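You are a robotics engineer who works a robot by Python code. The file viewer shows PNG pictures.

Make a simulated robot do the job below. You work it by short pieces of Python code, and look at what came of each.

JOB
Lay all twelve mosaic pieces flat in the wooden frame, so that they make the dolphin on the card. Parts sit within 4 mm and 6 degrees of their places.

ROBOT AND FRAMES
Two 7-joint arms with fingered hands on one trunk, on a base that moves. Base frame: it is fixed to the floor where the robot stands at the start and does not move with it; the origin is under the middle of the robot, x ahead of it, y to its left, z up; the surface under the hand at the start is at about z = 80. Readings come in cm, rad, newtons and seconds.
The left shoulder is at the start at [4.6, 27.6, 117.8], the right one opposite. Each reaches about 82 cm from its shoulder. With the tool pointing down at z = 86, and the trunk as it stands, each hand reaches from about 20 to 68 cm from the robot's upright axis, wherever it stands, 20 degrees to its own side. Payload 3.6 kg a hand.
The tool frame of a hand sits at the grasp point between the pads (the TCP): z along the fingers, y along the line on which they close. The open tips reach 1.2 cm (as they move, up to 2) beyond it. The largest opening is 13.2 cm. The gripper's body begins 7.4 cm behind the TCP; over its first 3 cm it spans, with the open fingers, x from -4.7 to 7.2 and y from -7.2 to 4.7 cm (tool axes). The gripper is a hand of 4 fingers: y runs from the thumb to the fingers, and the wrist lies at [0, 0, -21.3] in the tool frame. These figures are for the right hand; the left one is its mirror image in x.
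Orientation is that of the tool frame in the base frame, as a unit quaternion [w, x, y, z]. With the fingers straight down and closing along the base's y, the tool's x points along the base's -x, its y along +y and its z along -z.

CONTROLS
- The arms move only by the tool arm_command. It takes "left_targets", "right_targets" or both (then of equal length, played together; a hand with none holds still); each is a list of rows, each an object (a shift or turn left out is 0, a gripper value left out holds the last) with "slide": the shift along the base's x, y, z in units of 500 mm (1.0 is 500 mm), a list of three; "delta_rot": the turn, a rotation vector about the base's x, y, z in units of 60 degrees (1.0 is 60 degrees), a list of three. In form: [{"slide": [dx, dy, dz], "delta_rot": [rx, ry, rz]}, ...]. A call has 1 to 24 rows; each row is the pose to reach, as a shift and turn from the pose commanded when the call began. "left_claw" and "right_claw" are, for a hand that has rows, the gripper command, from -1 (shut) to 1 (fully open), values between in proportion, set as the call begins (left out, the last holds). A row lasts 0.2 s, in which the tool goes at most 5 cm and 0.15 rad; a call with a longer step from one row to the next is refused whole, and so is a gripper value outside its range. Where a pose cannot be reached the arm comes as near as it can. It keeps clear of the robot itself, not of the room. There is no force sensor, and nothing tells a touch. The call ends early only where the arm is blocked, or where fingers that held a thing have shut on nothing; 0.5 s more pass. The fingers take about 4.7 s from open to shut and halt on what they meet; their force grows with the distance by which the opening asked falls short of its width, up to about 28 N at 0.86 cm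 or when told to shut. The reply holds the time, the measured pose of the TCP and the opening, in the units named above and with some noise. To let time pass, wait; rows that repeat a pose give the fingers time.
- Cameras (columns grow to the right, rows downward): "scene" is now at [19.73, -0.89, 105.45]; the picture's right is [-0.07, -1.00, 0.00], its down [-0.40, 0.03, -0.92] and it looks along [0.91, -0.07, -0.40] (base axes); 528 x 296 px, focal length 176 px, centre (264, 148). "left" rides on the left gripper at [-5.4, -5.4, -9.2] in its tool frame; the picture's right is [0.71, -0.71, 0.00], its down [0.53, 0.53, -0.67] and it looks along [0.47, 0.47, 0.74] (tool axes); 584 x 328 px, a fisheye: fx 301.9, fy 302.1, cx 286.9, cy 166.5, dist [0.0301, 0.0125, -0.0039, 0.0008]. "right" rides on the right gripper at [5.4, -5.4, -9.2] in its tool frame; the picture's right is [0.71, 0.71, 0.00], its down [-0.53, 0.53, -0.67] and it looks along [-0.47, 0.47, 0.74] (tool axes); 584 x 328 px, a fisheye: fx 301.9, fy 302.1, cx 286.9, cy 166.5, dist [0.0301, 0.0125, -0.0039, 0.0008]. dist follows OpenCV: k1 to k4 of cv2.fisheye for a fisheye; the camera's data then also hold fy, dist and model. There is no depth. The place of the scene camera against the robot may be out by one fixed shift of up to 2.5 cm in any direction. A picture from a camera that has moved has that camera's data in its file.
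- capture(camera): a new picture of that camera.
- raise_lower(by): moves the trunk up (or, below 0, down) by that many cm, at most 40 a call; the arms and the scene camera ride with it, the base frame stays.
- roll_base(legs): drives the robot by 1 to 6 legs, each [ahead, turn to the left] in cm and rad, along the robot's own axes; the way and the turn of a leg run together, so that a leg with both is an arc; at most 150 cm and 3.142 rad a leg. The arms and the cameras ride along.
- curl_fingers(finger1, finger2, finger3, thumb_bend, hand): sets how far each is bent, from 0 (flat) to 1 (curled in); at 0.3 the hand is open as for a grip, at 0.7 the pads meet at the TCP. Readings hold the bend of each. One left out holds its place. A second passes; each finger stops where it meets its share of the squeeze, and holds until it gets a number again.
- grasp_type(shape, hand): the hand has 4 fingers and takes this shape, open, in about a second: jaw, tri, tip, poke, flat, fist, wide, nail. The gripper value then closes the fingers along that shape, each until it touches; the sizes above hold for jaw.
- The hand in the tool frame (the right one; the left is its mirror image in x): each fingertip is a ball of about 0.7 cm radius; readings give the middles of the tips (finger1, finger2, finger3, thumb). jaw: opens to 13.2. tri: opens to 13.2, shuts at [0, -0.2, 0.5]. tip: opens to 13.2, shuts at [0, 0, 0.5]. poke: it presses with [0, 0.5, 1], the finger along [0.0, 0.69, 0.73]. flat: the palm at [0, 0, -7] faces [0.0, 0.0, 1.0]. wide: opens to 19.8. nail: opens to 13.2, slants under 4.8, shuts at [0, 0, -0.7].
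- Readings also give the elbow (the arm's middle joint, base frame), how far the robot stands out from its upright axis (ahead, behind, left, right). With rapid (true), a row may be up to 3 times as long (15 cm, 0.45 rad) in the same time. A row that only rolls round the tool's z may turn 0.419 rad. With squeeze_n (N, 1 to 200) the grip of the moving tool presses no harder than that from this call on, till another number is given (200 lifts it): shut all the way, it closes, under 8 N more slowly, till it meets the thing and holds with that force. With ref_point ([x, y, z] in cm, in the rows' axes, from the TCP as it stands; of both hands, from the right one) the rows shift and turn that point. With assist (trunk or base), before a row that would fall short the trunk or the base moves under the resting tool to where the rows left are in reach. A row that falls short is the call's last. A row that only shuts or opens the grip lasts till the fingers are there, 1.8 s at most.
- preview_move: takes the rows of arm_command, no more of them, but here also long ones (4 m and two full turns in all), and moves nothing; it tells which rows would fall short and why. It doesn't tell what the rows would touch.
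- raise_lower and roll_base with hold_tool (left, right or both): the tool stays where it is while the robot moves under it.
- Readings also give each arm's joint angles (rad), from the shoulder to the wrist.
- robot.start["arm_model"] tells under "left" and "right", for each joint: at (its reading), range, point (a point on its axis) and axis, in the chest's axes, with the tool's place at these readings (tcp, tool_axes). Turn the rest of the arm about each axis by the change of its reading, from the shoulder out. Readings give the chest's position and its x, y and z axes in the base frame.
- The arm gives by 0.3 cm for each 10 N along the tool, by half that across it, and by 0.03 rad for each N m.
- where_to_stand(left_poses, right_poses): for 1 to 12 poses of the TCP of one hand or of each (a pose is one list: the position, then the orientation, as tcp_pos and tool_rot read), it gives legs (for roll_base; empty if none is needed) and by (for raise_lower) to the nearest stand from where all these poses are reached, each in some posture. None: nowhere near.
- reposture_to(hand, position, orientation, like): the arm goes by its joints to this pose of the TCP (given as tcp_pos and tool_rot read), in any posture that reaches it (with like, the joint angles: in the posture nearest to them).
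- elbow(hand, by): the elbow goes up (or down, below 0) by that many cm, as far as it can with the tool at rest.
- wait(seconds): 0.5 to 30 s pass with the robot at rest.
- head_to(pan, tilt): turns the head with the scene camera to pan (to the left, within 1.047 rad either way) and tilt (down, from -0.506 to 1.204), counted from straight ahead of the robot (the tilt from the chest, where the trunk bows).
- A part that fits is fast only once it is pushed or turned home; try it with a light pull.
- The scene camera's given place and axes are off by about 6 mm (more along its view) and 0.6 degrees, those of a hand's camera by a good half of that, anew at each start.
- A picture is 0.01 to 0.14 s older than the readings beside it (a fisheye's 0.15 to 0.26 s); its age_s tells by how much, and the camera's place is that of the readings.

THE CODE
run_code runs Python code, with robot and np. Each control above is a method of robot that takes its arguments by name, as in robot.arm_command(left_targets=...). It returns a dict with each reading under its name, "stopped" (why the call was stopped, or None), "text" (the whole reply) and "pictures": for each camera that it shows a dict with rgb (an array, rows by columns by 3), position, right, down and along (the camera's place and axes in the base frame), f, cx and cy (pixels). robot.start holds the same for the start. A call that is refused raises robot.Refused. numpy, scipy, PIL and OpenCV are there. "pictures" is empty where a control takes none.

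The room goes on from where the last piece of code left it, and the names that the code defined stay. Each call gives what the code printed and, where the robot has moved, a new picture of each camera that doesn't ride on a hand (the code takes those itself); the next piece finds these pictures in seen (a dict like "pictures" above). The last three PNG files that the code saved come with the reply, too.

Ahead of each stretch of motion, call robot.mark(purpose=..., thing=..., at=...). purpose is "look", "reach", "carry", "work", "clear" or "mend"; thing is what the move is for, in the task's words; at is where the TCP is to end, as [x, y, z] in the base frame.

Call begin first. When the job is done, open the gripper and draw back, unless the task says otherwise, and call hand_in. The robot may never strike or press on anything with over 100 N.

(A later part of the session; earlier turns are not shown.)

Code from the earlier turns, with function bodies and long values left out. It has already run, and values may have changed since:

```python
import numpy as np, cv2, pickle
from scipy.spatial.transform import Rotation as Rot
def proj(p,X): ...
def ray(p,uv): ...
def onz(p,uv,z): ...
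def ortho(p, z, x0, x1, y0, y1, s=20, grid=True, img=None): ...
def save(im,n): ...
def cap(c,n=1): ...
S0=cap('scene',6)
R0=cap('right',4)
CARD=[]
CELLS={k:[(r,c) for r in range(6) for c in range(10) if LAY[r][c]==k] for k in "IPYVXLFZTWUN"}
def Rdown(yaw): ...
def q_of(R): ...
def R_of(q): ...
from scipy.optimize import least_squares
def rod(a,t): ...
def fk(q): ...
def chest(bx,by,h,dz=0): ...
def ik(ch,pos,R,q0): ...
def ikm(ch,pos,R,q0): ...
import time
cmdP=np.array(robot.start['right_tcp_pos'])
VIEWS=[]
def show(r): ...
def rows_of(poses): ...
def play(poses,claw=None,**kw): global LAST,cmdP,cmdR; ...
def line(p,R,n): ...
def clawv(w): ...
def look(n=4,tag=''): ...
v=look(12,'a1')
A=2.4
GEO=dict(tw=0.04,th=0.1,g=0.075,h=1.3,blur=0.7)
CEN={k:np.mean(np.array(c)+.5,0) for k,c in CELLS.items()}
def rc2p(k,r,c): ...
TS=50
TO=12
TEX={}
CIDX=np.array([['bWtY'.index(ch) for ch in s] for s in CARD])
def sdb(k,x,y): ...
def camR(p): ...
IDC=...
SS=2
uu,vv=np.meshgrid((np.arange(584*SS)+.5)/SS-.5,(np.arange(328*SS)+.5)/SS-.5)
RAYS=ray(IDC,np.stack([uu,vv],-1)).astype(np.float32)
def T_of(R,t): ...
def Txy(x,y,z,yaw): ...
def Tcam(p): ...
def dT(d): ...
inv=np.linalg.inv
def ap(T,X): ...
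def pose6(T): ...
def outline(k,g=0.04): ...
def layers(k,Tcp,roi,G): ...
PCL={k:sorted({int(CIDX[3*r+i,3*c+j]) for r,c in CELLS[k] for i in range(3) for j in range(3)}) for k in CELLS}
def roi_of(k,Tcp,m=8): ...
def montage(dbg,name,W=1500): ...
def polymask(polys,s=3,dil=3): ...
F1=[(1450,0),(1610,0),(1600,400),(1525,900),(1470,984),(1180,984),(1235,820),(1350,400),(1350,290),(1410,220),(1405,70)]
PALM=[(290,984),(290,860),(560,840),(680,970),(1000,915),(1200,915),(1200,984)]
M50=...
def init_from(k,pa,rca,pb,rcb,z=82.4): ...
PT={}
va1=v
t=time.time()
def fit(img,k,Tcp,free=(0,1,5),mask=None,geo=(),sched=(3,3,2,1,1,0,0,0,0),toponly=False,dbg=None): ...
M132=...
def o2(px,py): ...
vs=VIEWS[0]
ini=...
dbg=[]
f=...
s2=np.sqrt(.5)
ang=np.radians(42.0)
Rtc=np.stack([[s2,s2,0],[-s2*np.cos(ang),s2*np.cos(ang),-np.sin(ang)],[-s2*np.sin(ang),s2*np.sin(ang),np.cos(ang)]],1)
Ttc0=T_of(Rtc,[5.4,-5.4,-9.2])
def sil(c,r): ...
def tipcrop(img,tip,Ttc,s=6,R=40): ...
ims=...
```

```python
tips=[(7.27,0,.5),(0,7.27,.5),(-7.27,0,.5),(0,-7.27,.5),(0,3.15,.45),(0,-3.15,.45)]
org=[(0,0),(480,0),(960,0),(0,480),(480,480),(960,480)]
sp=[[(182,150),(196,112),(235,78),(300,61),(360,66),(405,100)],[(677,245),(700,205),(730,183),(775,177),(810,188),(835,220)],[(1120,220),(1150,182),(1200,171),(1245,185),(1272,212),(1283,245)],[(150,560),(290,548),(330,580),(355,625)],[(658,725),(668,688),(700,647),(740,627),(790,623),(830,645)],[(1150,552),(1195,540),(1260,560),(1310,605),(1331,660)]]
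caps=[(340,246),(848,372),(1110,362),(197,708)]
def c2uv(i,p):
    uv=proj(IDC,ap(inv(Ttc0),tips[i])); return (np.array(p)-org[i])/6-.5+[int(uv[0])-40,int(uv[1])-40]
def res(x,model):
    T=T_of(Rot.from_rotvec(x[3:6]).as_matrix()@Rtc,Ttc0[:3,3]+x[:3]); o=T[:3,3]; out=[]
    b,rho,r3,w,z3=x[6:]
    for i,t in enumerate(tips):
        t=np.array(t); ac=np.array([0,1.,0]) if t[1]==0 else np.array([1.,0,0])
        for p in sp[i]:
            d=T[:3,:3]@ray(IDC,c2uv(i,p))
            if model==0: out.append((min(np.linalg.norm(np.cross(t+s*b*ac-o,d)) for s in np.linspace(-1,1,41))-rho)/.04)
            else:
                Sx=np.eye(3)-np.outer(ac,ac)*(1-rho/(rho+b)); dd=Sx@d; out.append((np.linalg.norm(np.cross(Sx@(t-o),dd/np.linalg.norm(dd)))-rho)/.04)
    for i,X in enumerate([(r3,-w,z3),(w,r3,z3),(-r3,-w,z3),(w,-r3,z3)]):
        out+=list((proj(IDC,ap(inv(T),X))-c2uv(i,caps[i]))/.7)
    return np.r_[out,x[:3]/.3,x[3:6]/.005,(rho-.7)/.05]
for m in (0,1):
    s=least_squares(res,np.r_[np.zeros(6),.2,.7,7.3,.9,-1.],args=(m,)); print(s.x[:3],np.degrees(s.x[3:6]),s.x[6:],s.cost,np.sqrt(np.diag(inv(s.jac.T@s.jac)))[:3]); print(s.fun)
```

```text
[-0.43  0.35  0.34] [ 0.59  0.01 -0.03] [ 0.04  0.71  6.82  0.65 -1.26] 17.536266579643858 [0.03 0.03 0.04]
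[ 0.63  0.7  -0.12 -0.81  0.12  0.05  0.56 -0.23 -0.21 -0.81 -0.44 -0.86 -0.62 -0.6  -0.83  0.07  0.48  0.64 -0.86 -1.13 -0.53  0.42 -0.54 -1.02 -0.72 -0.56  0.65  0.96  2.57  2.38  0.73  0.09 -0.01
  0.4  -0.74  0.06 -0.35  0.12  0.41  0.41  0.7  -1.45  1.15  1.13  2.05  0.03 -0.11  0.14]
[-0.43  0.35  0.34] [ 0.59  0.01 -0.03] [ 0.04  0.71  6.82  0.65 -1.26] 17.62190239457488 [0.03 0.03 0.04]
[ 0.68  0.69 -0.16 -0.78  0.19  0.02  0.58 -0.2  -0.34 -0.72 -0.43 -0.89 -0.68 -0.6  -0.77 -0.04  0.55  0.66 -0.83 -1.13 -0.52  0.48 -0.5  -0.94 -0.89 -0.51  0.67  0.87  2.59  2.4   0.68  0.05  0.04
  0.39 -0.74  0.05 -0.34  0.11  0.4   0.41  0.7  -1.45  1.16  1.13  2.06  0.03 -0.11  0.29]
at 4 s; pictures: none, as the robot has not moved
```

```python
XM=np.r_[-.43,.35,.34,np.radians([.4,0,0])]
def Ttc_of(x): return T_of(Rot.from_rotvec(x[3:6]).as_matrix()@Rtc,Ttc0[:3,3]+x[:3])
def Ttool(p): return Tcam(p)@inv(Ttc0)
def TC(p): return p['Tc'] if 'Tc' in p else Ttool(p)@Ttc_of(XM)
def cor(p,T=None):
    T=TC(p) if T is None else T; q=dict(p); q.update(position=T[:3,3],right=T[:3,0],down=T[:3,1],along=T[:3,2]); return q
import inspect
def fit(img,k,Tcp,free=(0,1,5),mask=None,geo=(),sched=(3,3,2,1,1,0,0,0,0),toponly=False,dbg=None):
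    G=dict(GEO); Tcp=Tcp.copy()
    for sm in sched:
        roi=roi_of(k,Tcp); u0,u1,v0,v1=roi
        if u1-u0<12 or v1-v0<12: return None
        I=img[v0:v1,u0:u1].astype(np.float32); Il=(I/255)**2.2
        L,b0,m=layers(k,Tcp,roi,G); pxs=np.linalg.norm(Tcp[:3,3])/302
        M=(b0<-0.03) if (toponly) else (m<pxs*(3+sm*1.5))
        if mask is not None: M&=mask[v0:v1,u0:u1]
        if M.sum()<80: return None
        yy,xx=np.mgrid[-1:1:(v1-v0)*1j,-1:1:(u1-u0)*1j].astype(np.float32); B=np.stack([np.ones_like(xx),xx,yy],-1)[M]
        bas=lambda L:(L[M][...,None]*B[:,None,:]).reshape(len(B),-1)
        D=bas(L); w0=(np.maximum(I[M].mean(1),40)/128)**-2.4; w=w0
        enc=lambda a:255*np.maximum(a,.002)**(1/2.2)
        for it in range(3):
            Cc=np.linalg.solve((D*w[:,None]).T.astype(float)@D+np.diag(np.tile([1e-3,.3,.3],L.shape[-1])),(D*w[:,None]).T@Il[M]).astype(np.float32)
            e=np.linalg.norm(enc(D@Cc)-I[M],axis=1); w=w0/(1+(e/(2.5*np.median(e)+3))**2)
        Mf=M.astype(np.float32)[...,None]
        def rend(L): o=np.zeros_like(I); o[M]=enc(bas(L)@Cc); return o
        def nb(a,s): return cv2.GaussianBlur(a*Mf,(0,0),s)/(cv2.GaussianBlur(Mf,(0,0),s)[...,None]+1e-6)
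        def flt(a): return ((nb(a,sm) if sm else a)-nb(a,3+3*sm))[M]
        mod=rend(L); r=flt(I-mod); J=[]
        Bm=np.eye(6); o=inv(Tcp)[:3,3]; Bm[:3,2]=o/np.linalg.norm(o)
        steps=[pxs*.3]*2+[pxs*.3*np.linalg.norm(o)/3]+[pxs*.3/3]*3
        for i in free:
            d=Bm[:,i]*steps[i]
            J.append(flt(rend(layers(k,Tcp@dT(d),roi,G)[0])-rend(layers(k,Tcp@dT(-d),roi,G)[0]))/(2*steps[i]))
        gg=geo if sm==0 else ()
        for n in gg:
            G2=dict(G); G2[n]+=.01; G3=dict(G); G3[n]-=.01; J.append(flt(rend(layers(k,Tcp,roi,G2)[0])-rend(layers(k,Tcp,roi,G3)[0]))/.02)
        e=np.linalg.norm(r,axis=1); w=np.sqrt(1/(1+(e/(4*np.median(e)+2))**2))[:,None]
        Jm=np.stack([(j*w).ravel() for j in J],1).astype(float); rr=(r*w).ravel()
        Hh=Jm.T@Jm; dx=np.linalg.solve(Hh+1e-6*np.eye(len(J)),Jm.T@rr)*1.2
        d=np.zeros(6); d[list(free)]=dx[:len(free)]; Tcp=Tcp@dT(Bm@d)
        for n,x in zip(gg,dx[len(free):]): G[n]+=float(np.clip(x,-.1,.1))
    if dbg is not None: dbg.append(np.hstack([I,mod*Mf,128+(I-mod)*Mf*2]))
    X=np.array([rc2p(k,r_+a,c_+b) for r_,c_ in CELLS[k] for a in (.2,.8) for b in (.2,.8)]); uv=proj(IDC,ap(Tcp,X))
    ok=(uv[:,0]>0)&(uv[:,0]<583)&(uv[:,1]>0)&(uv[:,1]<327)
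    if mask is not None: ok[ok]=mask[uv[ok,1].astype(int),uv[ok,0].astype(int)]
    return dict(T=Tcp,G={a:round(b,3) for a,b in G.items()},rms=round(float(np.sqrt((r**2).mean())),2),n=int(M.sum()),last=d,free=free,X=X[ok],uv=uv[ok])
def flat(T,z=None):
    p=pose6(T); return Txy(p[0],p[1],p[2] if z is None else z,p[5])
def slide_to_z(T,o,z):
    T=flat(T); T[:3,3]=o+(T[:3,3]-o)*(z-o[2])/(T[2,3]-o[2]); return T
GEO.update(blur=.78,th=.08)
for p,ks,M in((vs,'XPTYUFZW',M132),(va1,'VILZPN',M50)):
    p['fits']={}
    for k in ks:
        T0=PT[k] if (p is va1 and k in 'ZP') else TC(p)@inv(Tcam(p))@PT[k]
        f=fit(p['rgb'],k,inv(TC(p))@flat(T0),free=(0,1,2,5),mask=M,sched=(3,2,2,1,1,0,0,0,0)); p['fits'][k]=f
        PT[k]=TC(p)@f['T']; print(k,pose6(PT[k]),f['rms'],f['last'],pose6(slide_to_z(PT[k],TC(p)[:3,3],82.1))[:2])
```

```text
X [  66.24   -5.27   81.82    0.      0.   -165.46] 6.16 [-0. -0.  0.  0.  0. -0.] [65.98 -5.41]
P [ 64.86 -15.31  81.84  -0.     0.    44.3 ] 5.2 [-0.   -0.   -0.01  0.    0.    0.  ] [ 64.62 -15.37]
T [  54.76   -5.95   81.91    0.      0.   -117.69] 5.61 [-0.    0.   -0.01  0.    0.   -0.  ] [54.64 -6.04]
Y [52.84  3.9  81.48 -0.   -0.   75.38] 7.71 [ 0.   -0.   -0.06  0.    0.   -0.  ] [52.49  3.42]
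U [ 43.36   3.51  81.4    0.     0.   -98.39] 6.35 [-0.01  0.    0.08  0.    0.   -0.  ] [43.15  2.97]
F [ 43.04 -12.62  81.73   0.     0.   -92.46] 5.61 [-0.  0. -0.  0.  0. -0.] [ 42.93 -12.74]
Z [ 55.54 -23.06  81.68  -0.     0.    75.19] 5.52 [ 0. -0. -0.  0.  0. -0.] [ 55.27 -23.07]
W [ 61.01 -38.56  81.8    0.     0.   -83.07] 8.36 [ 0.    0.   -0.02  0.    0.   -0.  ] [ 60.77 -38.44]
V [ 45.8  -28.67  82.13  -0.     0.    -7.29] 5.04 [ 0.  0.  0.  0.  0. -0.] [ 45.81 -28.65]
I [ 51.36 -35.2   82.13   0.     0.    83.54] 5.25 [ 0. -0. -0.  0.  0. -0.] [ 51.38 -35.2 ]
L [ 42.49 -38.12  82.05  -0.    -0.   -95.32] 7.83 [ 0.    0.   -0.01  0.    0.    0.  ] [ 42.48 -38.13]
Z [ 55.32 -23.02  82.22   0.     0.    75.08] 5.34 [ 0.   -0.   -0.01  0.    0.    0.  ] [ 55.41 -22.93]
P [ 64.77 -15.2   82.12   0.     0.    44.81] 7.28 [ 0.   -0.    0.01  0.    0.   -0.  ] [ 64.79 -15.18]
N [ 67.19 -29.33  82.13  -0.     0.   -10.32] 6.93 [ 0.  0.  0.  0.  0. -0.] [ 67.23 -29.32]
at 4 s; pictures: none, as the robot has not moved
```

```python
ZT=82.1
# grasp: card row, card col of the pinch middle, tool yaw against the piece (0: pinch along a card row), width
GR={'V':(1.40,9.5,0,2.26)}
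def gpose(k,T=None):
    T=PT[k] if T is None else T; r,c,a,w=GR[k]; return ap(T,rc2p(k,r,c)),pose6(T)[5]+a
g,yaw=gpose('V'); print(g,yaw)
robot.mark(purpose='reach',thing='V-shaped mosaic piece',at=[g[0],g[1],82.3])
r=play(line([g[0],g[1],84.3],Rdown(yaw),5),claw=clawv(3.5))
v=look(6,'Vpre'); print(pose6(Ttool(v)))
def big(v,n='a.png',ov=(),s=3):
    im=cv2.resize((255*(v['rgb']/255.)**.8).astype(np.uint8),None,fx=s,fy=s,interpolation=cv2.INTER_CUBIC)
    for O,col in ov:
        O=np.vstack([np.linspace(a,b,12) for a,b in zip(O,np.roll(O,-1,0))]); cv2.polylines(im,[np.int32((proj(IDC,O)+.5)*s*4-2)],True,col,1,cv2.LINE_AA,2)
    save(im,n)
big(v,ov=[(ap(inv(TC(v))@PT[k],outline(k)),(255,0,0)) for k in 'VIZ'])
```

```text
[ 44.91 -30.    82.13] -7.285077372769147
t 5.1 stop None tcp [44.85, -30.03, 84.41] cmd [ 44.91 -30.    84.3 ] rpy [-0.1  -0.24 -7.22] w 3.52 
  tips [[9.21, 0.03, -0.54], [-0.02, 2.31, 0.46], [-9.16, -0.01, -0.49], [-0.04, -2.41, 0.47]] q [1.054, 1.096, -1.201, 1.803, 1.379, -1.381, -0.522]
[  44.91  -30.1    84.34 -179.8     0.14  172.88]
at 5 s; pictures: scene, a.png
```

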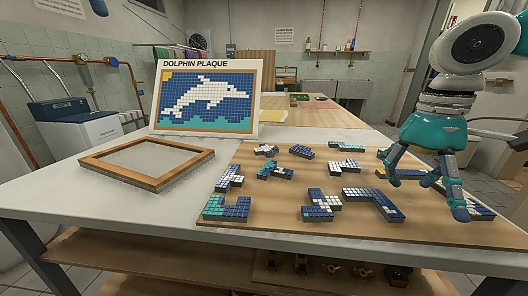

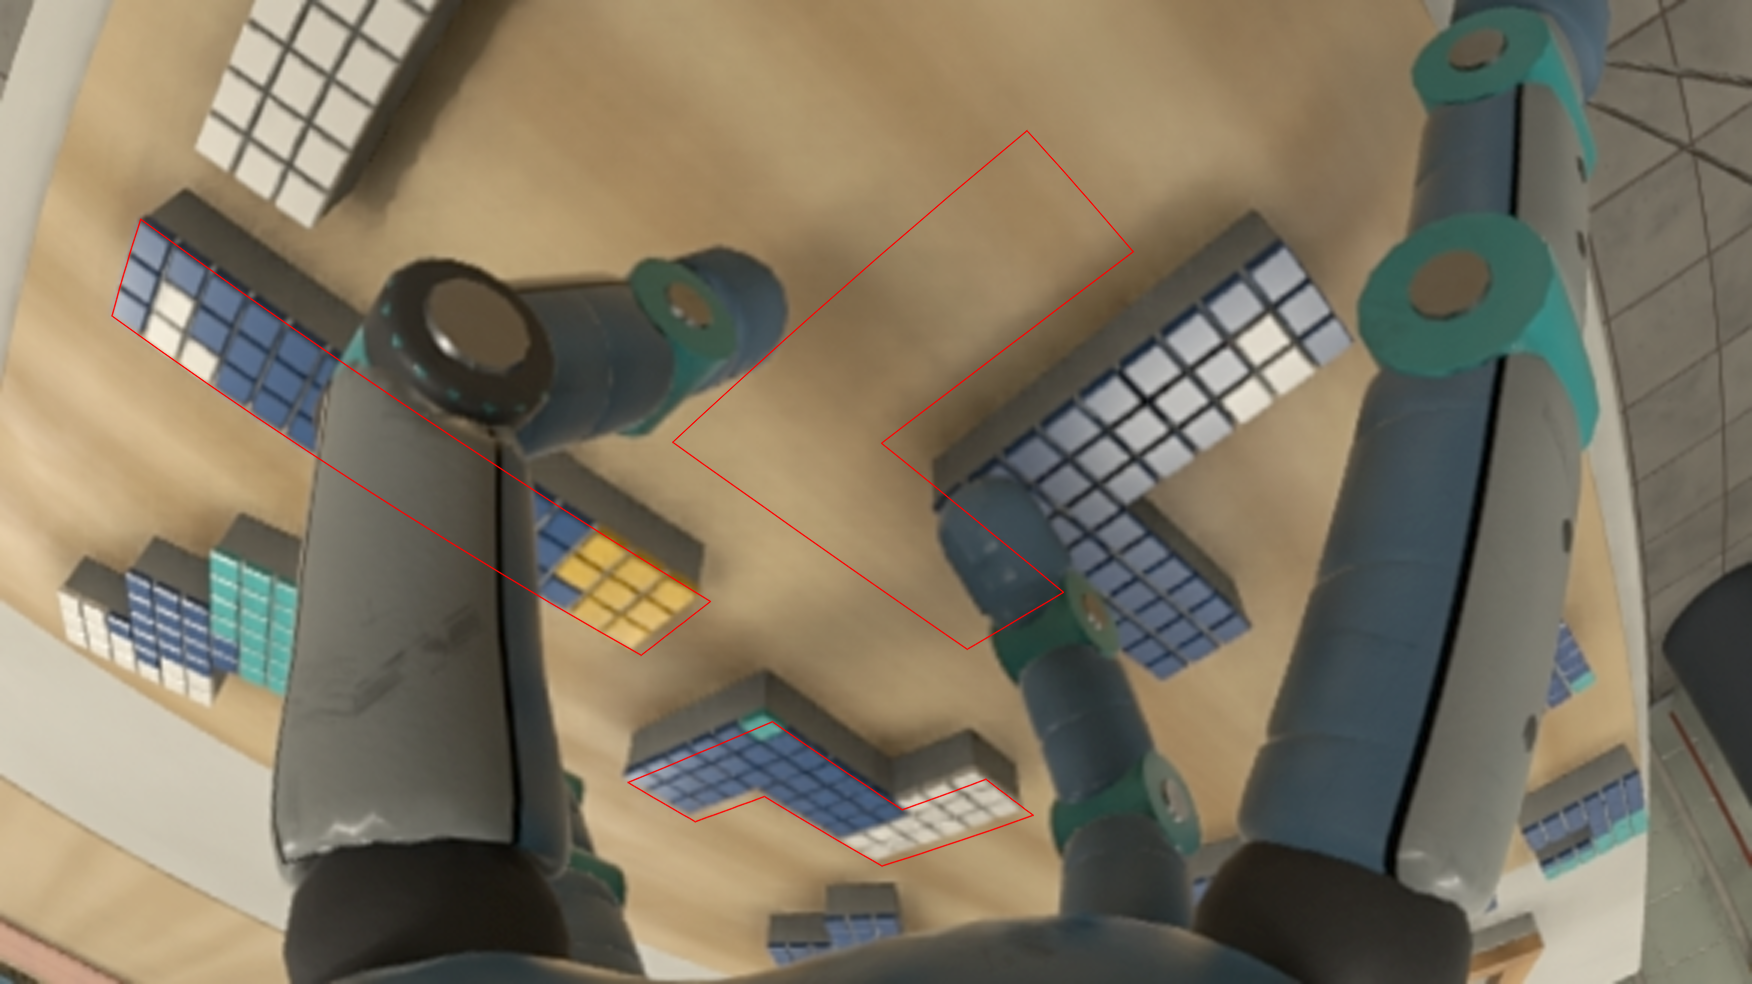

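```python
M35=polymask([[(x+5,y) for x,y in F1],PALM,[(272,870),(300,520),(330,370),(385,270),(440,255),(510,280),(630,270),(720,245),(770,265),(790,310),(735,380),(650,435),(535,460),(565,770),(630,880),(650,984),(290,984)],[(935,520),(960,485),(1010,475),(1045,500),(1120,630),(1150,750),(1200,830),(1195,930),(1060,930),(1050,800),(1020,690),(980,610)]])
print([ (uv,onz(cor(v),np.array(uv)/3,82.2)) for uv in [(1280,243),(1165,680)]])
PT['V']=init_from('V',onz(cor(v),np.array((1280,243))/3,82.2)[:2],(3,10),onz(cor(v),np.array((1165,680))/3,82.2)[:2],(0,7),82.2)
v['fits']={}; dbg=[]
for k in 'VILZW':
    f=fit(v['rgb'],k,inv(TC(v))@flat(PT[k],82.2),free=(0,1,2,5),mask=M35,sched=(4,3,2,2,1,1,0,0,0,0),geo=('tw','th','g','h') if k in 'VI' else (),dbg=dbg); v['fits'][k]=f
    print(k,pose6(PT[k]),pose6(TC(v)@f['T']),f['rms'],f['last'],f['G']); PT[k]=TC(v)@f['T']
montage(dbg[:3],'a.png',1200)
S2=cap('scene',4); save(cv2.resize(np.abs(S2['rgb'].astype(float)-S0['rgb'])*2,None,fx=3,fy=3),'b.png')
vpre=v
```

```text
[((1280, 243), array([ 39.73, -26.87,  82.2 ])), ((1165, 680), array([ 47.17, -20.45,  82.2 ]))]
V [ 44.34 -24.69  82.2    0.     0.    -4.18] [ 44.42 -24.5   81.97  -0.     0.    -5.2 ] 8.02 [-0.  0.  0.  0.  0.  0.] {'tw': 0.084, 'th': 0.054, 'g': 0.071, 'h': 1.349, 'blur': 0.78}
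I [ 51.36 -35.2   82.13   0.     0.    83.54] [ 51.54 -35.37  81.96   0.     0.    83.62] 7.29 [ 0. -0.  0.  0.  0.  0.] {'tw': 0.068, 'th': 0.063, 'g': 0.043, 'h': 1.339, 'blur': 0.78}
L [ 42.49 -38.12  82.05  -0.    -0.   -95.32] [ 42.67 -38.32  81.89   0.     0.   -95.26] 8.87 [ 0.  0. -0.  0.  0.  0.] {'tw': 0.05, 'th': 0.08, 'g': 0.07, 'h': 1.3, 'blur': 0.78}
Z [ 55.32 -23.02  82.22   0.     0.    75.08] [ 55.52 -23.15  81.99   0.     0.    75.05] 7.01 [ 0. -0.  0.  0.  0. -0.] {'tw': 0.05, 'th': 0.08, 'g': 0.07, 'h': 1.3, 'blur': 0.78}
W [ 61.01 -38.56  81.8    0.     0.   -83.07] [ 61.37 -38.69  81.89   0.    -0.   -83.21] 13.23 [0.   0.   0.03 0.   0.   0.  ] {'tw': 0.05, 'th': 0.08, 'g': 0.07, 'h': 1.3, 'blur': 0.78}
at 5 s; pictures: a.png, b.png
```

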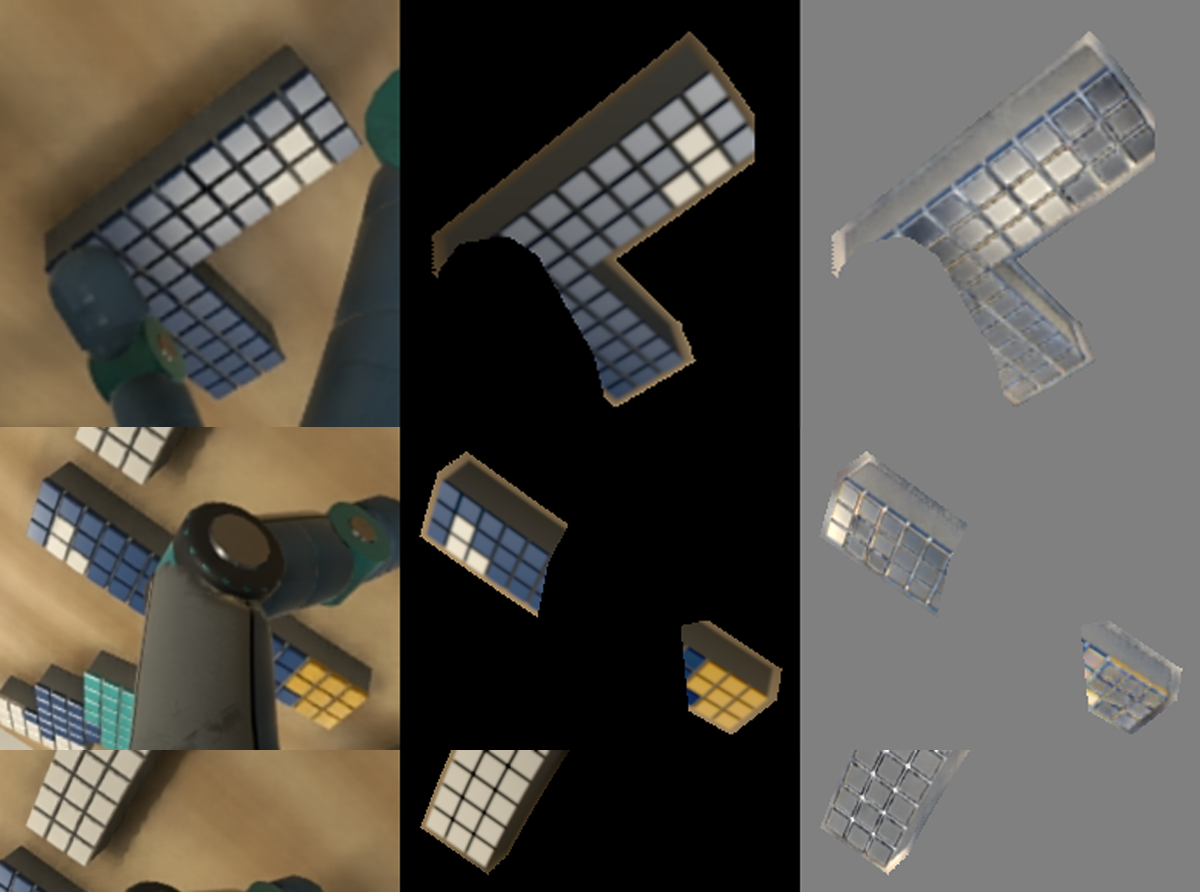

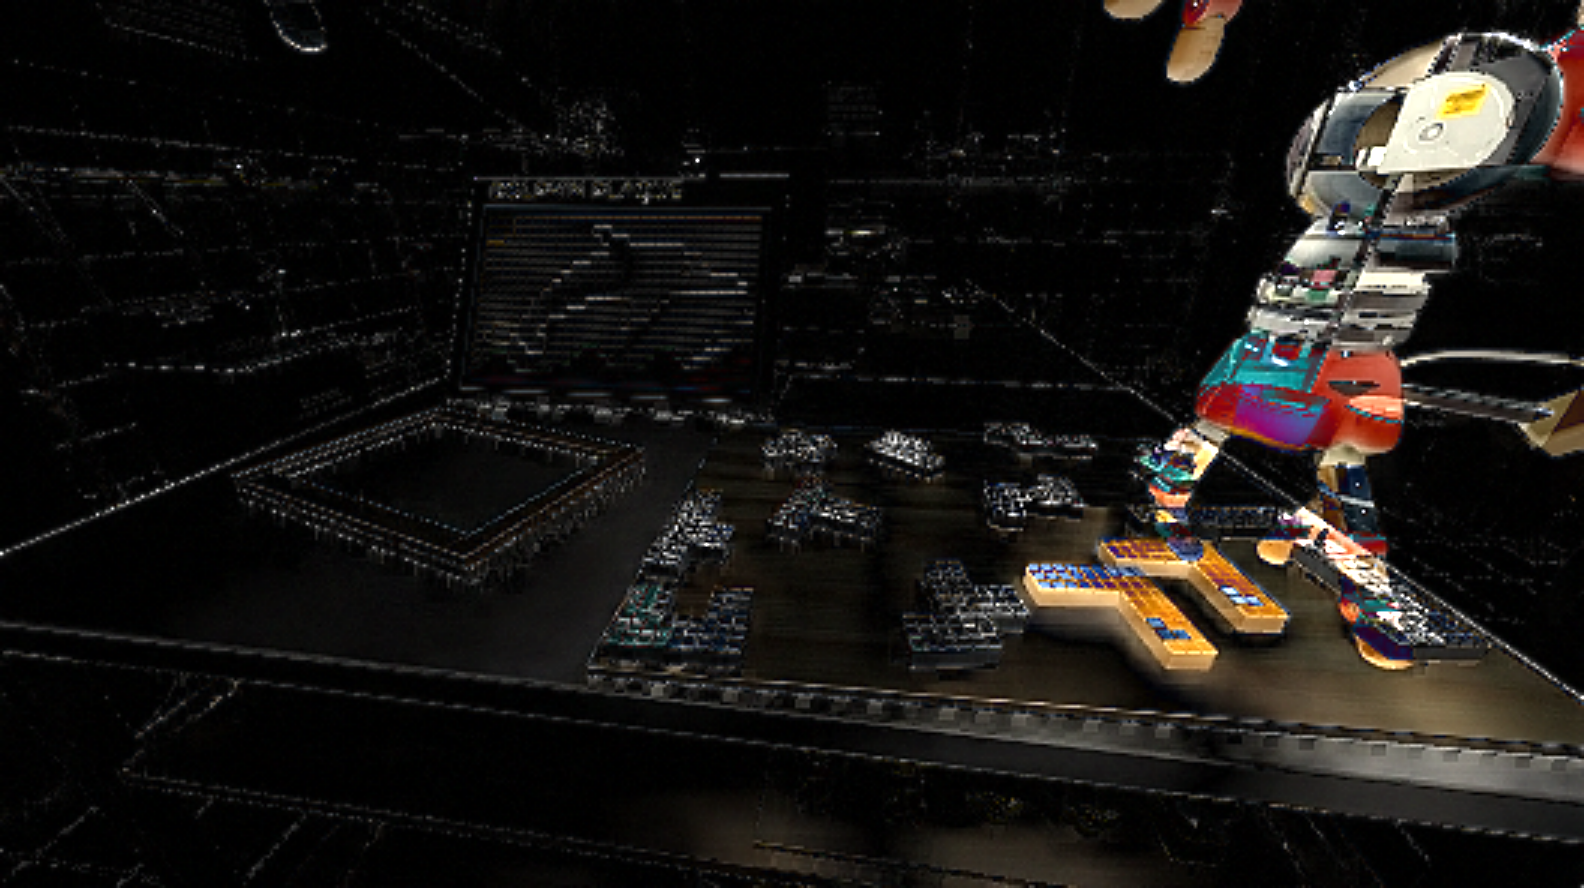

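```python
def fit(img,k,Tcp,free=(0,1,5),mask=None,geo=(),sched=(3,3,2,1,1,0,0,0,0),toponly=False,dbg=None,prior=None):
    G=dict(GEO); Tcp=Tcp.copy()
    for sm in sched:
        roi=roi_of(k,Tcp); u0,u1,v0,v1=roi
        if u1-u0<12 or v1-v0<12: return None
        I=img[v0:v1,u0:u1].astype(np.float32); Il=(I/255)**2.2
        L,b0,m=layers(k,Tcp,roi,G); pxs=np.linalg.norm(Tcp[:3,3])/302
        M=(b0<-0.03) if (toponly) else (m<pxs*(3+sm*1.5))
        if mask is not None: M&=mask[v0:v1,u0:u1]
        if M.sum()<80: return None
        yy,xx=np.mgrid[-1:1:(v1-v0)*1j,-1:1:(u1-u0)*1j].astype(np.float32); B=np.stack([np.ones_like(xx),xx,yy],-1)[M]
        gs=np.linspace(-.9,.9,6); RB=np.stack([np.exp(-((B[:,1]-a)**2+(B[:,2]-b)**2)/(2*.25**2)) for a in gs for b in gs],1).astype(np.float32)
        nt=2*len(PCL[k])
        def bas(L):
            l=L[M]; return np.hstack([(l[...,None]*B[:,None,:]).reshape(len(B),-1),l[:,0:nt:2].sum(1)[:,None]*RB,l[:,-2:-1]*RB])
        D=bas(L); w0=(np.maximum(I[M].mean(1),40)/128)**-2.4; w=w0
        enc=lambda a:255*np.maximum(a,.002)**(1/2.2)
        for it in range(3):
            Dw=(D*w[:,None]).T.astype(float)
            Cc=np.linalg.solve(Dw@D+np.diag(np.r_[np.tile([1e-3,1,1],L.shape[-1]),np.full(72,1.+10*sm)]),Dw@Il[M]).astype(np.float32)
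            mo=enc(D@Cc); e=np.linalg.norm(mo-I[M],axis=1); w=(np.maximum((mo+I[M]).mean(1)/2,40)/128)**-2.4/(1+(e/(2.5*np.median(e)+3))**2)
        Mf=M.astype(np.float32)[...,None]; nl=L.shape[-1]
        COL=np.einsum('pb,lbc->plc',B,Cc[:3*nl].reshape(nl,3,3)); COL[:,0:nt:2]+=(RB@Cc[3*nl:3*nl+36])[:,None]; COL[:,-2]+=RB@Cc[3*nl+36:]
        def rend(L): o=np.zeros_like(I); o[M]=enc(np.einsum('pl,plc->pc',L[M],COL)); return o
        den={s:cv2.GaussianBlur(Mf,(0,0),s)[...,None]+1e-6 for s in {sm,3+3*sm} if s}
        def nb(a,s): return cv2.GaussianBlur(a*Mf,(0,0),s)/den[s]
        def flt(a): return ((nb(a,sm) if sm else a)-nb(a,3+3*sm))[M]
        mod=rend(L); r=flt(I-mod); J=[]
        Bm=np.eye(6); o=inv(Tcp)[:3,3]; Bm[:3,2]=o/np.linalg.norm(o)
        steps=[pxs*.3]*2+[pxs*.3*np.linalg.norm(o)/3]+[pxs*.3/3]*3
        for i in free:
            d=Bm[:,i]*steps[i]
            J.append(flt(rend(layers(k,Tcp@dT(d),roi,G)[0])-rend(layers(k,Tcp@dT(-d),roi,G)[0]))/(2*steps[i]))
        gg=geo if sm==0 else ()
        for n in gg:
            G2=dict(G); G2[n]+=.01; G3=dict(G); G3[n]-=.01; J.append(flt(rend(layers(k,Tcp,roi,G2)[0])-rend(layers(k,Tcp,roi,G3)[0]))/.02)
        e=np.linalg.norm(r,axis=1); w=np.sqrt(1/(1+(e/(4*np.median(e)+2))**2))[:,None]
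        Jm=np.stack([(j*w).ravel() for j in J],1).astype(float); rr=(r*w).ravel()
        Hh=Jm.T@Jm; dx=np.linalg.solve(Hh+1e-6*np.eye(len(J)),Jm.T@rr)*1.2
        d=np.zeros(6); d[list(free)]=dx[:len(free)]; Tcp=Tcp@dT(Bm@d)
        for n,x in zip(gg,dx[len(free):]): G[n]+=float(np.clip(x,-.1,.1))
    if dbg is not None: dbg.append(np.hstack([I,mod*Mf,128+(I-mod)*Mf*2]))
    X=np.array([rc2p(k,r_+a,c_+b) for r_,c_ in CELLS[k] for a in (.2,.8) for b in (.2,.8)]); uv=proj(IDC,ap(Tcp,X))
    ok=(uv[:,0]>0)&(uv[:,0]<583)&(uv[:,1]>0)&(uv[:,1]<327)
    if mask is not None: ok[ok]=mask[uv[ok,1].astype(int),uv[ok,0].astype(int)]
    return dict(T=Tcp,G={a:round(b,3) for a,b in G.items()},rms=round(float(np.sqrt((r**2).mean())),2),n=int(M.sum()),last=d,free=free,X=X[ok],uv=uv[ok])
GEO.update(tw=.06,th=.07,g=.06,h=1.34)
for k in 'VIL':
    f=fit(v['rgb'],k,v['fits'][k]['T'],free=range(6),mask=M35,sched=(0,)*6,geo=('tw','th','g','h','blur')); print(k,pose6(TC(v)@f['T']),f['rms'],f['G'])
for p,M in((vs,M132),(va1,M50),(vpre,M35)):
    for k in p['fits']: p['fits'][k]=fit(p['rgb'],k,p['fits'][k]['T'],free=(0,1,2,5),mask=M,sched=(1,0,0,0))
def Tread(p): return T_of(R_of(p['last']['right_tool_rot']),p['last']['right_tcp_pos'])
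def Tcmd(p): return T_of(p['cmd'][1],p['cmd'][0])
def dif(Ta,Tb): return np.r_[Ta[:3,3]-Tb[:3,3],np.degrees(Rot.from_matrix(Ta[:3,:3]@Tb[:3,:3].T).as_rotvec())]
VS=[vs,va1,vpre]; keys=list(CELLS)+['V0']
def rb(x):
    out=[res(x[:11],0)*.6]; sc=x[11]; z=x[12]; pp=x[13:13+39].reshape(-1,3); vv=x[52:].reshape(-1,6)
    for p,d in zip(VS,vv):
        Tt=Ttool(p)@dT(d); Ti=inv(Tt@Ttc_of(x))
        out+=[dif(Tt,Ttool(p))/([.1]*3+[.15]*3),dif(Tt,Tread(p))/([.1]*3+[.15]*3),dif(Tt,Tcmd(p))/([.1]*3+[.2]*3)]
        for k,f in p['fits'].items():
            q=pp[keys.index('V0' if (k=='V' and p is va1) else k)]
            out.append(((proj(IDC,ap(Ti@Txy(q[0],q[1],z,q[2]),f['X']*sc))-f['uv'])/.5).ravel())
    out.append([(sc-1)/SCP]); return np.concatenate(out)
x0=np.r_[XM,.04,.71,6.82,.65,-1.26,1,82,np.array([pose6(PT[k] if k!='V0' else TC(va1)@va1['fits']['V']['T'])[[0,1,5]] for k in keys]).ravel(),np.zeros(18)]
for SCP in (.05,1e-5):
    s=least_squares(rb,x0,loss='soft_l1'); x=s.x; print('mount',x[:3],np.degrees(x[3:6]),'scale',round(x[11],4),'z',x[12],s.cost,len(s.fun))
    for p,d in zip(VS,x[52:].reshape(-1,6)):
        Tt=Ttool(p)@dT(d); print(dif(Tt,Ttool(p)),dif(Tt,Tread(p)),dif(Tt,Tcmd(p)))
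```

```text
V [ 44.41 -24.51  81.99  -0.09   0.18  -5.07] 6.48 {'tw': 0.084, 'th': 0.049, 'g': 0.053, 'h': 1.326, 'blur': 0.761}
I [ 51.54 -35.37  81.95  -0.71  -0.12  83.69] 6.1 {'tw': 0.068, 'th': 0.065, 'g': 0.042, 'h': 1.342, 'blur': 0.85}
L [ 42.66 -38.3   81.91   0.1   -0.14 -95.32] 5.54 {'tw': 0.068, 'th': 0.13, 'g': 0.035, 'h': 1.195, 'blur': 0.706}
mount [-0.43  0.35  0.33] [ 0.64  0.03 -0.02] scale 0.9989 z 82.01243296935013 16.931150217903983 753
[-0.01  0.07  0.18  0.   -0.05  0.05] [ 0.02 -0.04 -0.01 -0.07 -0.05  0.04] [ 0.02 -0.04 -0.01 -0.07  0.07  0.04]
[ 0.08 -0.03 -0.12 -0.   -0.09 -0.08] [ 0.06  0.03 -0.17  0.03  0.03  0.06] [-0.05 -0.08 -0.   -0.08  0.15 -0.21]
[-0.06  0.08  0.05  0.15  0.   -0.08] [-0.    0.02 -0.02  0.06  0.11  0.02] [-0.06 -0.01  0.09 -0.07 -0.11  0.08]
mount [-0.43  0.35  0.33] [ 0.64  0.03 -0.02] scale 1.0 z 81.99104542422135 16.970064393091356 753
[-0.01  0.08  0.19  0.01 -0.05  0.06] [ 0.02 -0.03  0.   -0.07 -0.05  0.04] [ 0.02 -0.03  0.   -0.07  0.06  0.04]
[ 0.08 -0.03 -0.12 -0.   -0.09 -0.08] [ 0.06  0.02 -0.17  0.02  0.03  0.06] [-0.05 -0.09  0.   -0.09  0.15 -0.21]
[-0.06  0.08  0.04  0.15  0.01 -0.09] [-0.    0.02 -0.03  0.06  0.12  0.02] [-0.06 -0.01  0.08 -0.07 -0.11  0.08]
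at 5 s; pictures: none, as the robot has not moved
```

```python
XM=x[:6].copy(); ZT=82.0; GEO.update(tw=.07,th=.06,g=.048,h=1.33)
for k,q in zip(keys,x[13:52].reshape(-1,3)):
    if k!='V0': PT[k]=Txy(q[0],q[1],ZT,q[2])
for p,d in zip(VS,x[52:].reshape(-1,6)): p['Tc']=Ttool(p)@dT(d)@Ttc_of(XM)
def Tbest(p):
    Ts=[Tcmd(p),Tread(p),Ttool(p)]; w=np.array([.6,.2,.2])
    return T_of(Rot.from_matrix([T[:3,:3] for T in Ts]).mean(),w@np.array([T[:3,3] for T in Ts]))
def TC(p): return p['Tc'] if 'Tc' in p else Tbest(p)@Ttc_of(XM)
g,yaw=gpose('V'); print(g,yaw)
robot.mark(purpose='reach',thing='V-shaped mosaic piece',at=[g[0],g[1],82.18])
p0=cmdP.copy(); y0=-7.29
poses=[(np.r_[p0[:2]+(g[:2]-p0[:2])*s,z],Rdown(y0+(yaw-y0)*s)) for s,z in [(.3,84.3),(.75,84.2),(1,83.9),(1,83.2),(1,82.5),(1,82.18)]]
r=play(poses)
v=look(6,'Vat'); f=fit(v['rgb'],'V',inv(TC(v))@PT['V'],free=(0,1,2,5),mask=M35)
def inhand(k,Tcp):
    # piece against the tool, in level axes (z up)
    T=np.diag([-1.,1,-1,1])@Ttc_of(XM)@Tcp; return np.r_[ap(T,rc2p(k,*GR[k][:2])),pose6(T)[3:]+[0,0,GR[k][2]]]
print(pose6(TC(v)@f['T']),inhand('V',f['T']),f['rms'])
big(v,ov=[(ap(f['T'],outline('V')),(255,0,0))])
```

```text
[ 43.51 -25.81  82.  ] -5.266881864623637
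t 6.9 stop None tcp [43.49, -25.59, 83.12] cmd [ 43.51 -25.81  82.18] rpy [ 0.71 -0.43 -5.28] w 3.7 
  tips [[9.14, 0.01, -0.57], [0.01, 2.01, 0.17], [-9.21, 0.01, -0.53], [-0.04, -2.41, 0.47]] q [1.049, 1.005, -1.218, 1.843, 1.321, -1.382, -0.431]
[ 44.19 -24.52  82.2   -0.     0.    -6.04] [-0.16 -0.16 -0.32 -0.46  0.26 -0.77] 10.16
at 7 s; pictures: scene, a.png
```

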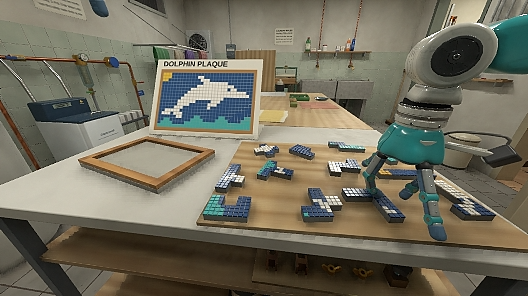

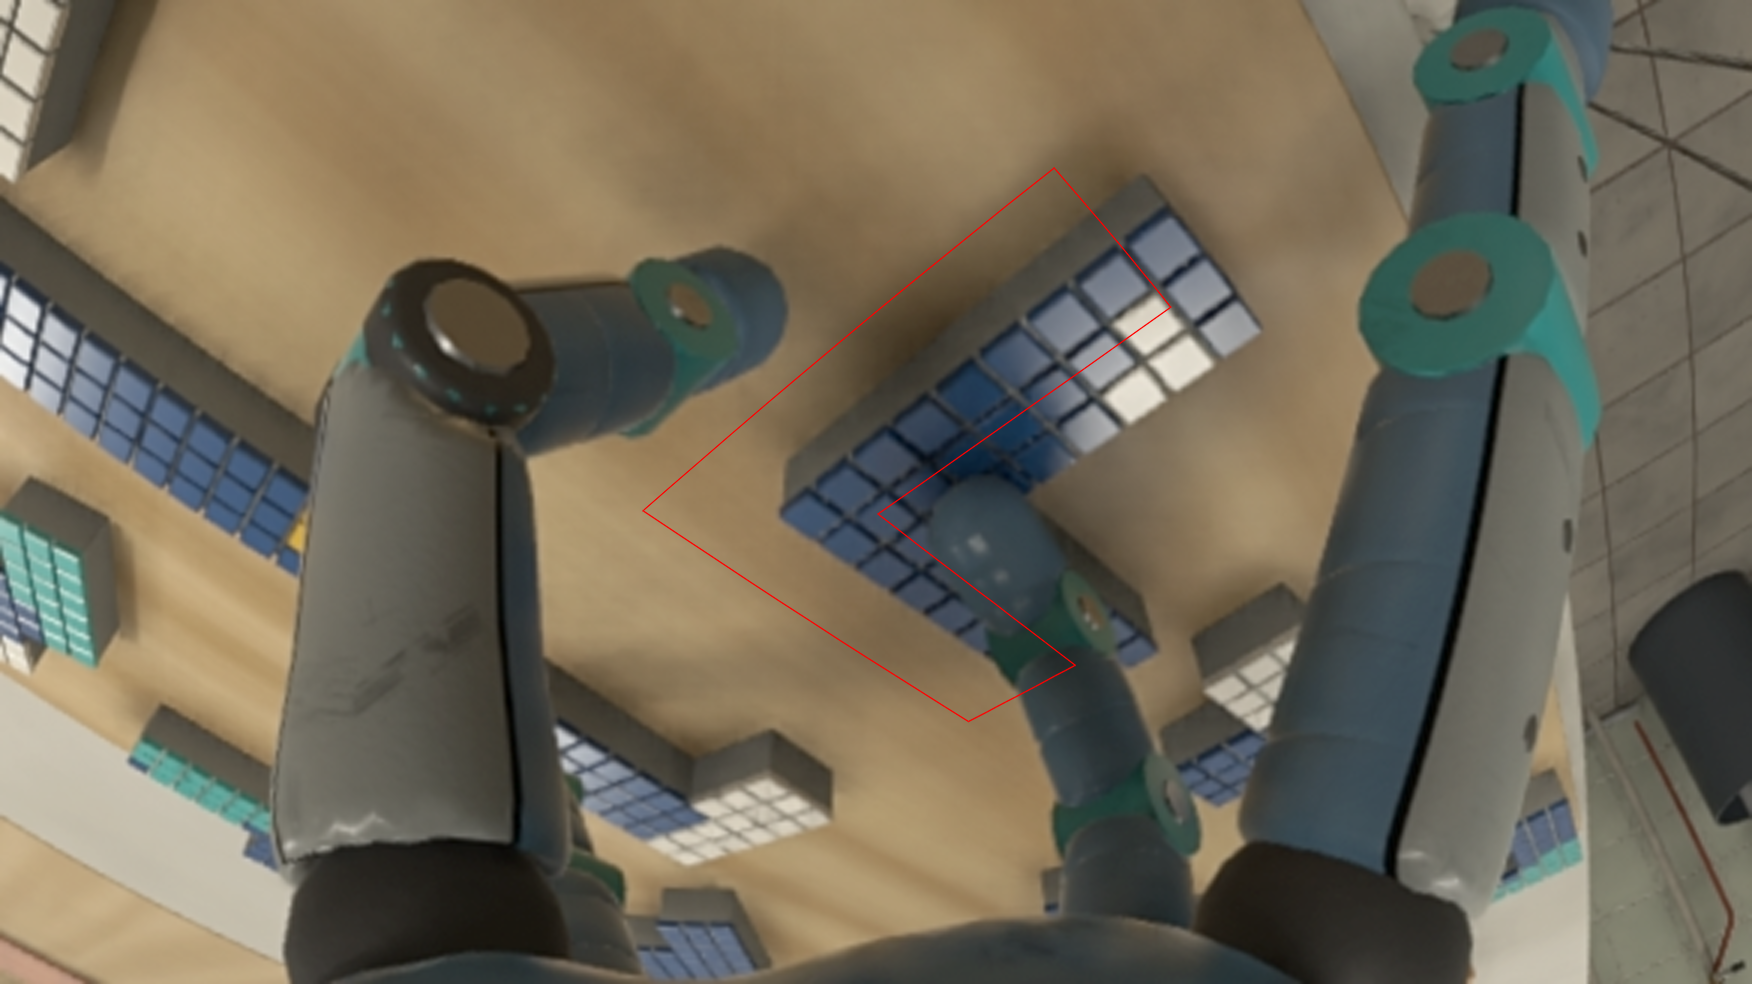

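```python
v['Tc']=Tread(v)@Ttc_of(XM)
T0=init_from('V',onz(cor(v),np.array((1165,208))/3,82.)[:2],(3,10),onz(cor(v),np.array((781,515))/3,82.)[:2],(0,10),82.)
f=fit(v['rgb'],'V',inv(TC(v))@T0,free=(0,1,2,5),mask=M35); print(pose6(TC(v)@f['T']),inhand('V',f['T']),f['rms'])
fz=fit(v['rgb'],'Z',inv(TC(v))@PT['Z'],free=(0,1,2,5),mask=M35); print(pose6(TC(v)@fz['T']),pose6(PT['Z']))
fi=fit(v['rgb'],'I',inv(TC(v))@PT['I'],free=(0,1,2,5),mask=M35); print(pose6(TC(v)@fi['T']),pose6(PT['I']))
print(pose6(PT['Z']@inv(fz['T'])@f['T']),pose6(PT['V']))
S3=cap('scene',3)
save(np.hstack([cv2.resize(q['rgb'][150:240,310:450],None,fx=6,fy=6,interpolation=cv2.INTER_CUBIC) for q in (S2,S3)]),'a.png')
save(np.hstack([tipcrop(v['rgb'],t,Ttc_of(XM)) for t in [(0,2.05,.17),(0,-2.4,.47)]]+[tipcrop(vpre['rgb'],(0,2.4,.47),Ttc_of(XM))]),'b.png')
```

```text
[ 43.65 -22.51  82.06   0.     0.    -4.72] [-0.84  1.62 -1.08 -0.7   0.43  0.55] 6.46
[ 55.47 -23.07  82.07   0.     0.    74.97] [ 55.47 -23.11  82.     0.     0.    75.2 ]
[ 51.47 -35.32  82.05   0.     0.    83.83] [ 51.45 -35.34  82.     0.     0.    83.58]
[ 43.64 -22.59  81.98   0.     0.    -4.5 ] [ 44.36 -24.44  82.     0.     0.    -5.27]
at 7 s; pictures: a.png, b.png
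```

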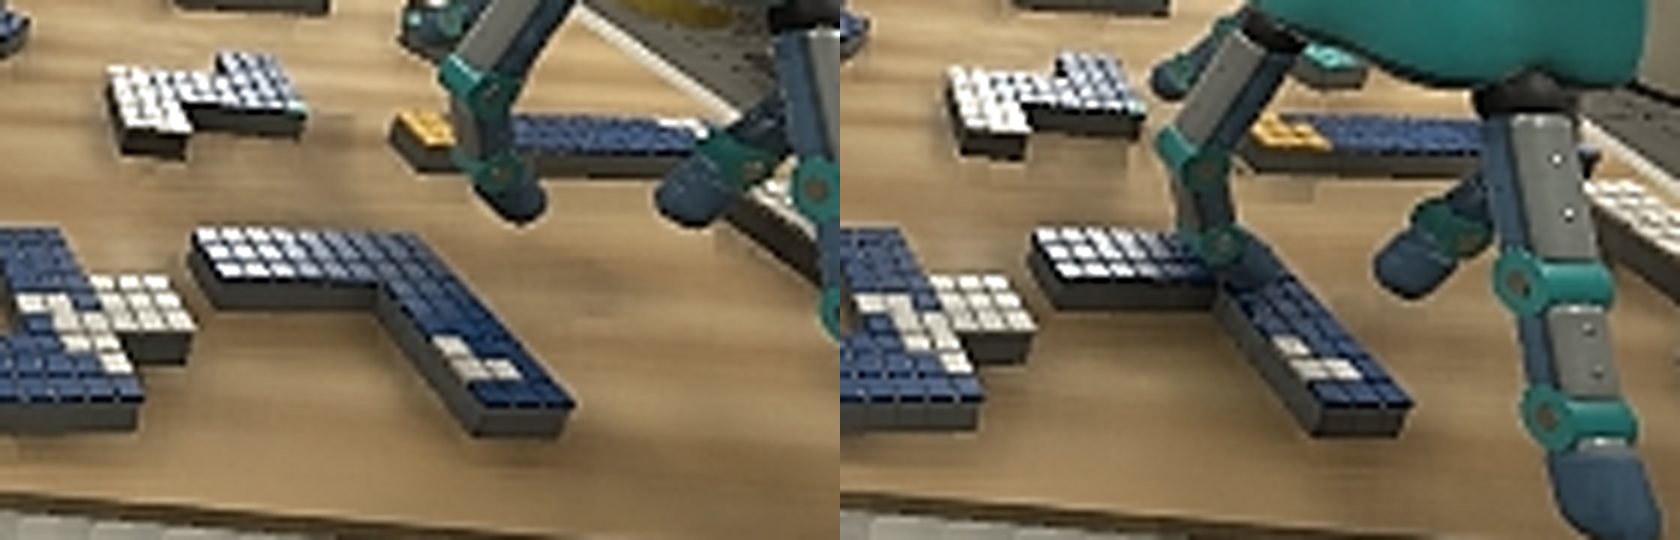

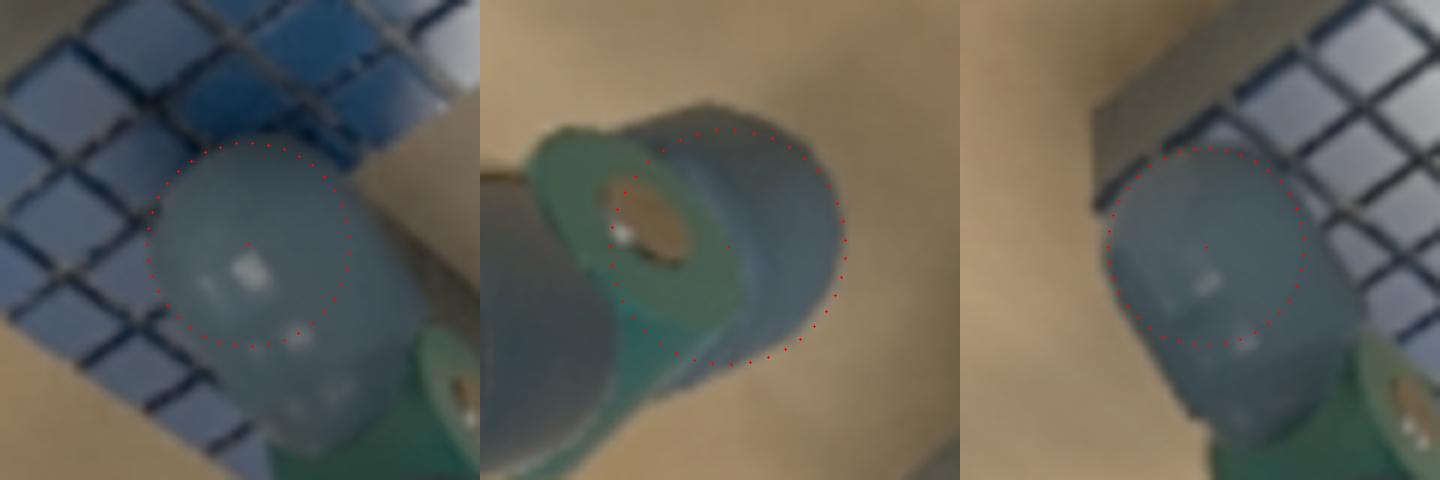

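```python
PT['V']=Txy(43.64,-22.55,ZT,-4.7)
g,yaw=gpose('V'); print(g,yaw)
robot.mark(purpose='mend',thing='V-shaped mosaic piece',at=[g[0],g[1],82.25])
p0=cmdP.copy(); y0=-5.27
poses=[(np.r_[p0[:2]+(g[:2]-p0[:2])*s,z],Rdown(y0+(yaw-y0)*s)) for s,z in [(0,83.3),(.1,84.0),(.6,84.1),(1,83.9),(1,83.2),(1,82.5),(1,82.25)]]
r=play(poses)
v=look(6,'Vat'); f=fit(v['rgb'],'V',inv(TC(v))@PT['V'],free=(0,1,2,5),mask=M35)
print(pose6(TC(v)@f['T']),inhand('V',f['T']),f['rms'])
big(v,ov=[(ap(f['T'],outline('V')),(255,0,0))])
```

```text
[ 42.8  -23.93  82.  ] -4.7
t 8.8 stop None tcp [42.8, -23.72, 82.44] cmd [ 42.8  -23.93  82.25] rpy [ 0.11  0.12 -4.81] w 3.52 
  tips [[9.14, 0.01, -0.57], [0.02, 2.48, 0.61], [-9.21, 0.01, -0.53], [-0.03, -2.46, 0.42]] q [1.051, 0.963, -1.23, 1.855, 1.297, -1.401, -0.384]
[ 43.62 -22.43  81.92   0.     0.    -4.63] [-0.02  0.08 -0.41 -0.04 -0.04  0.16] 5.02
at 9 s; pictures: scene, a.png
```

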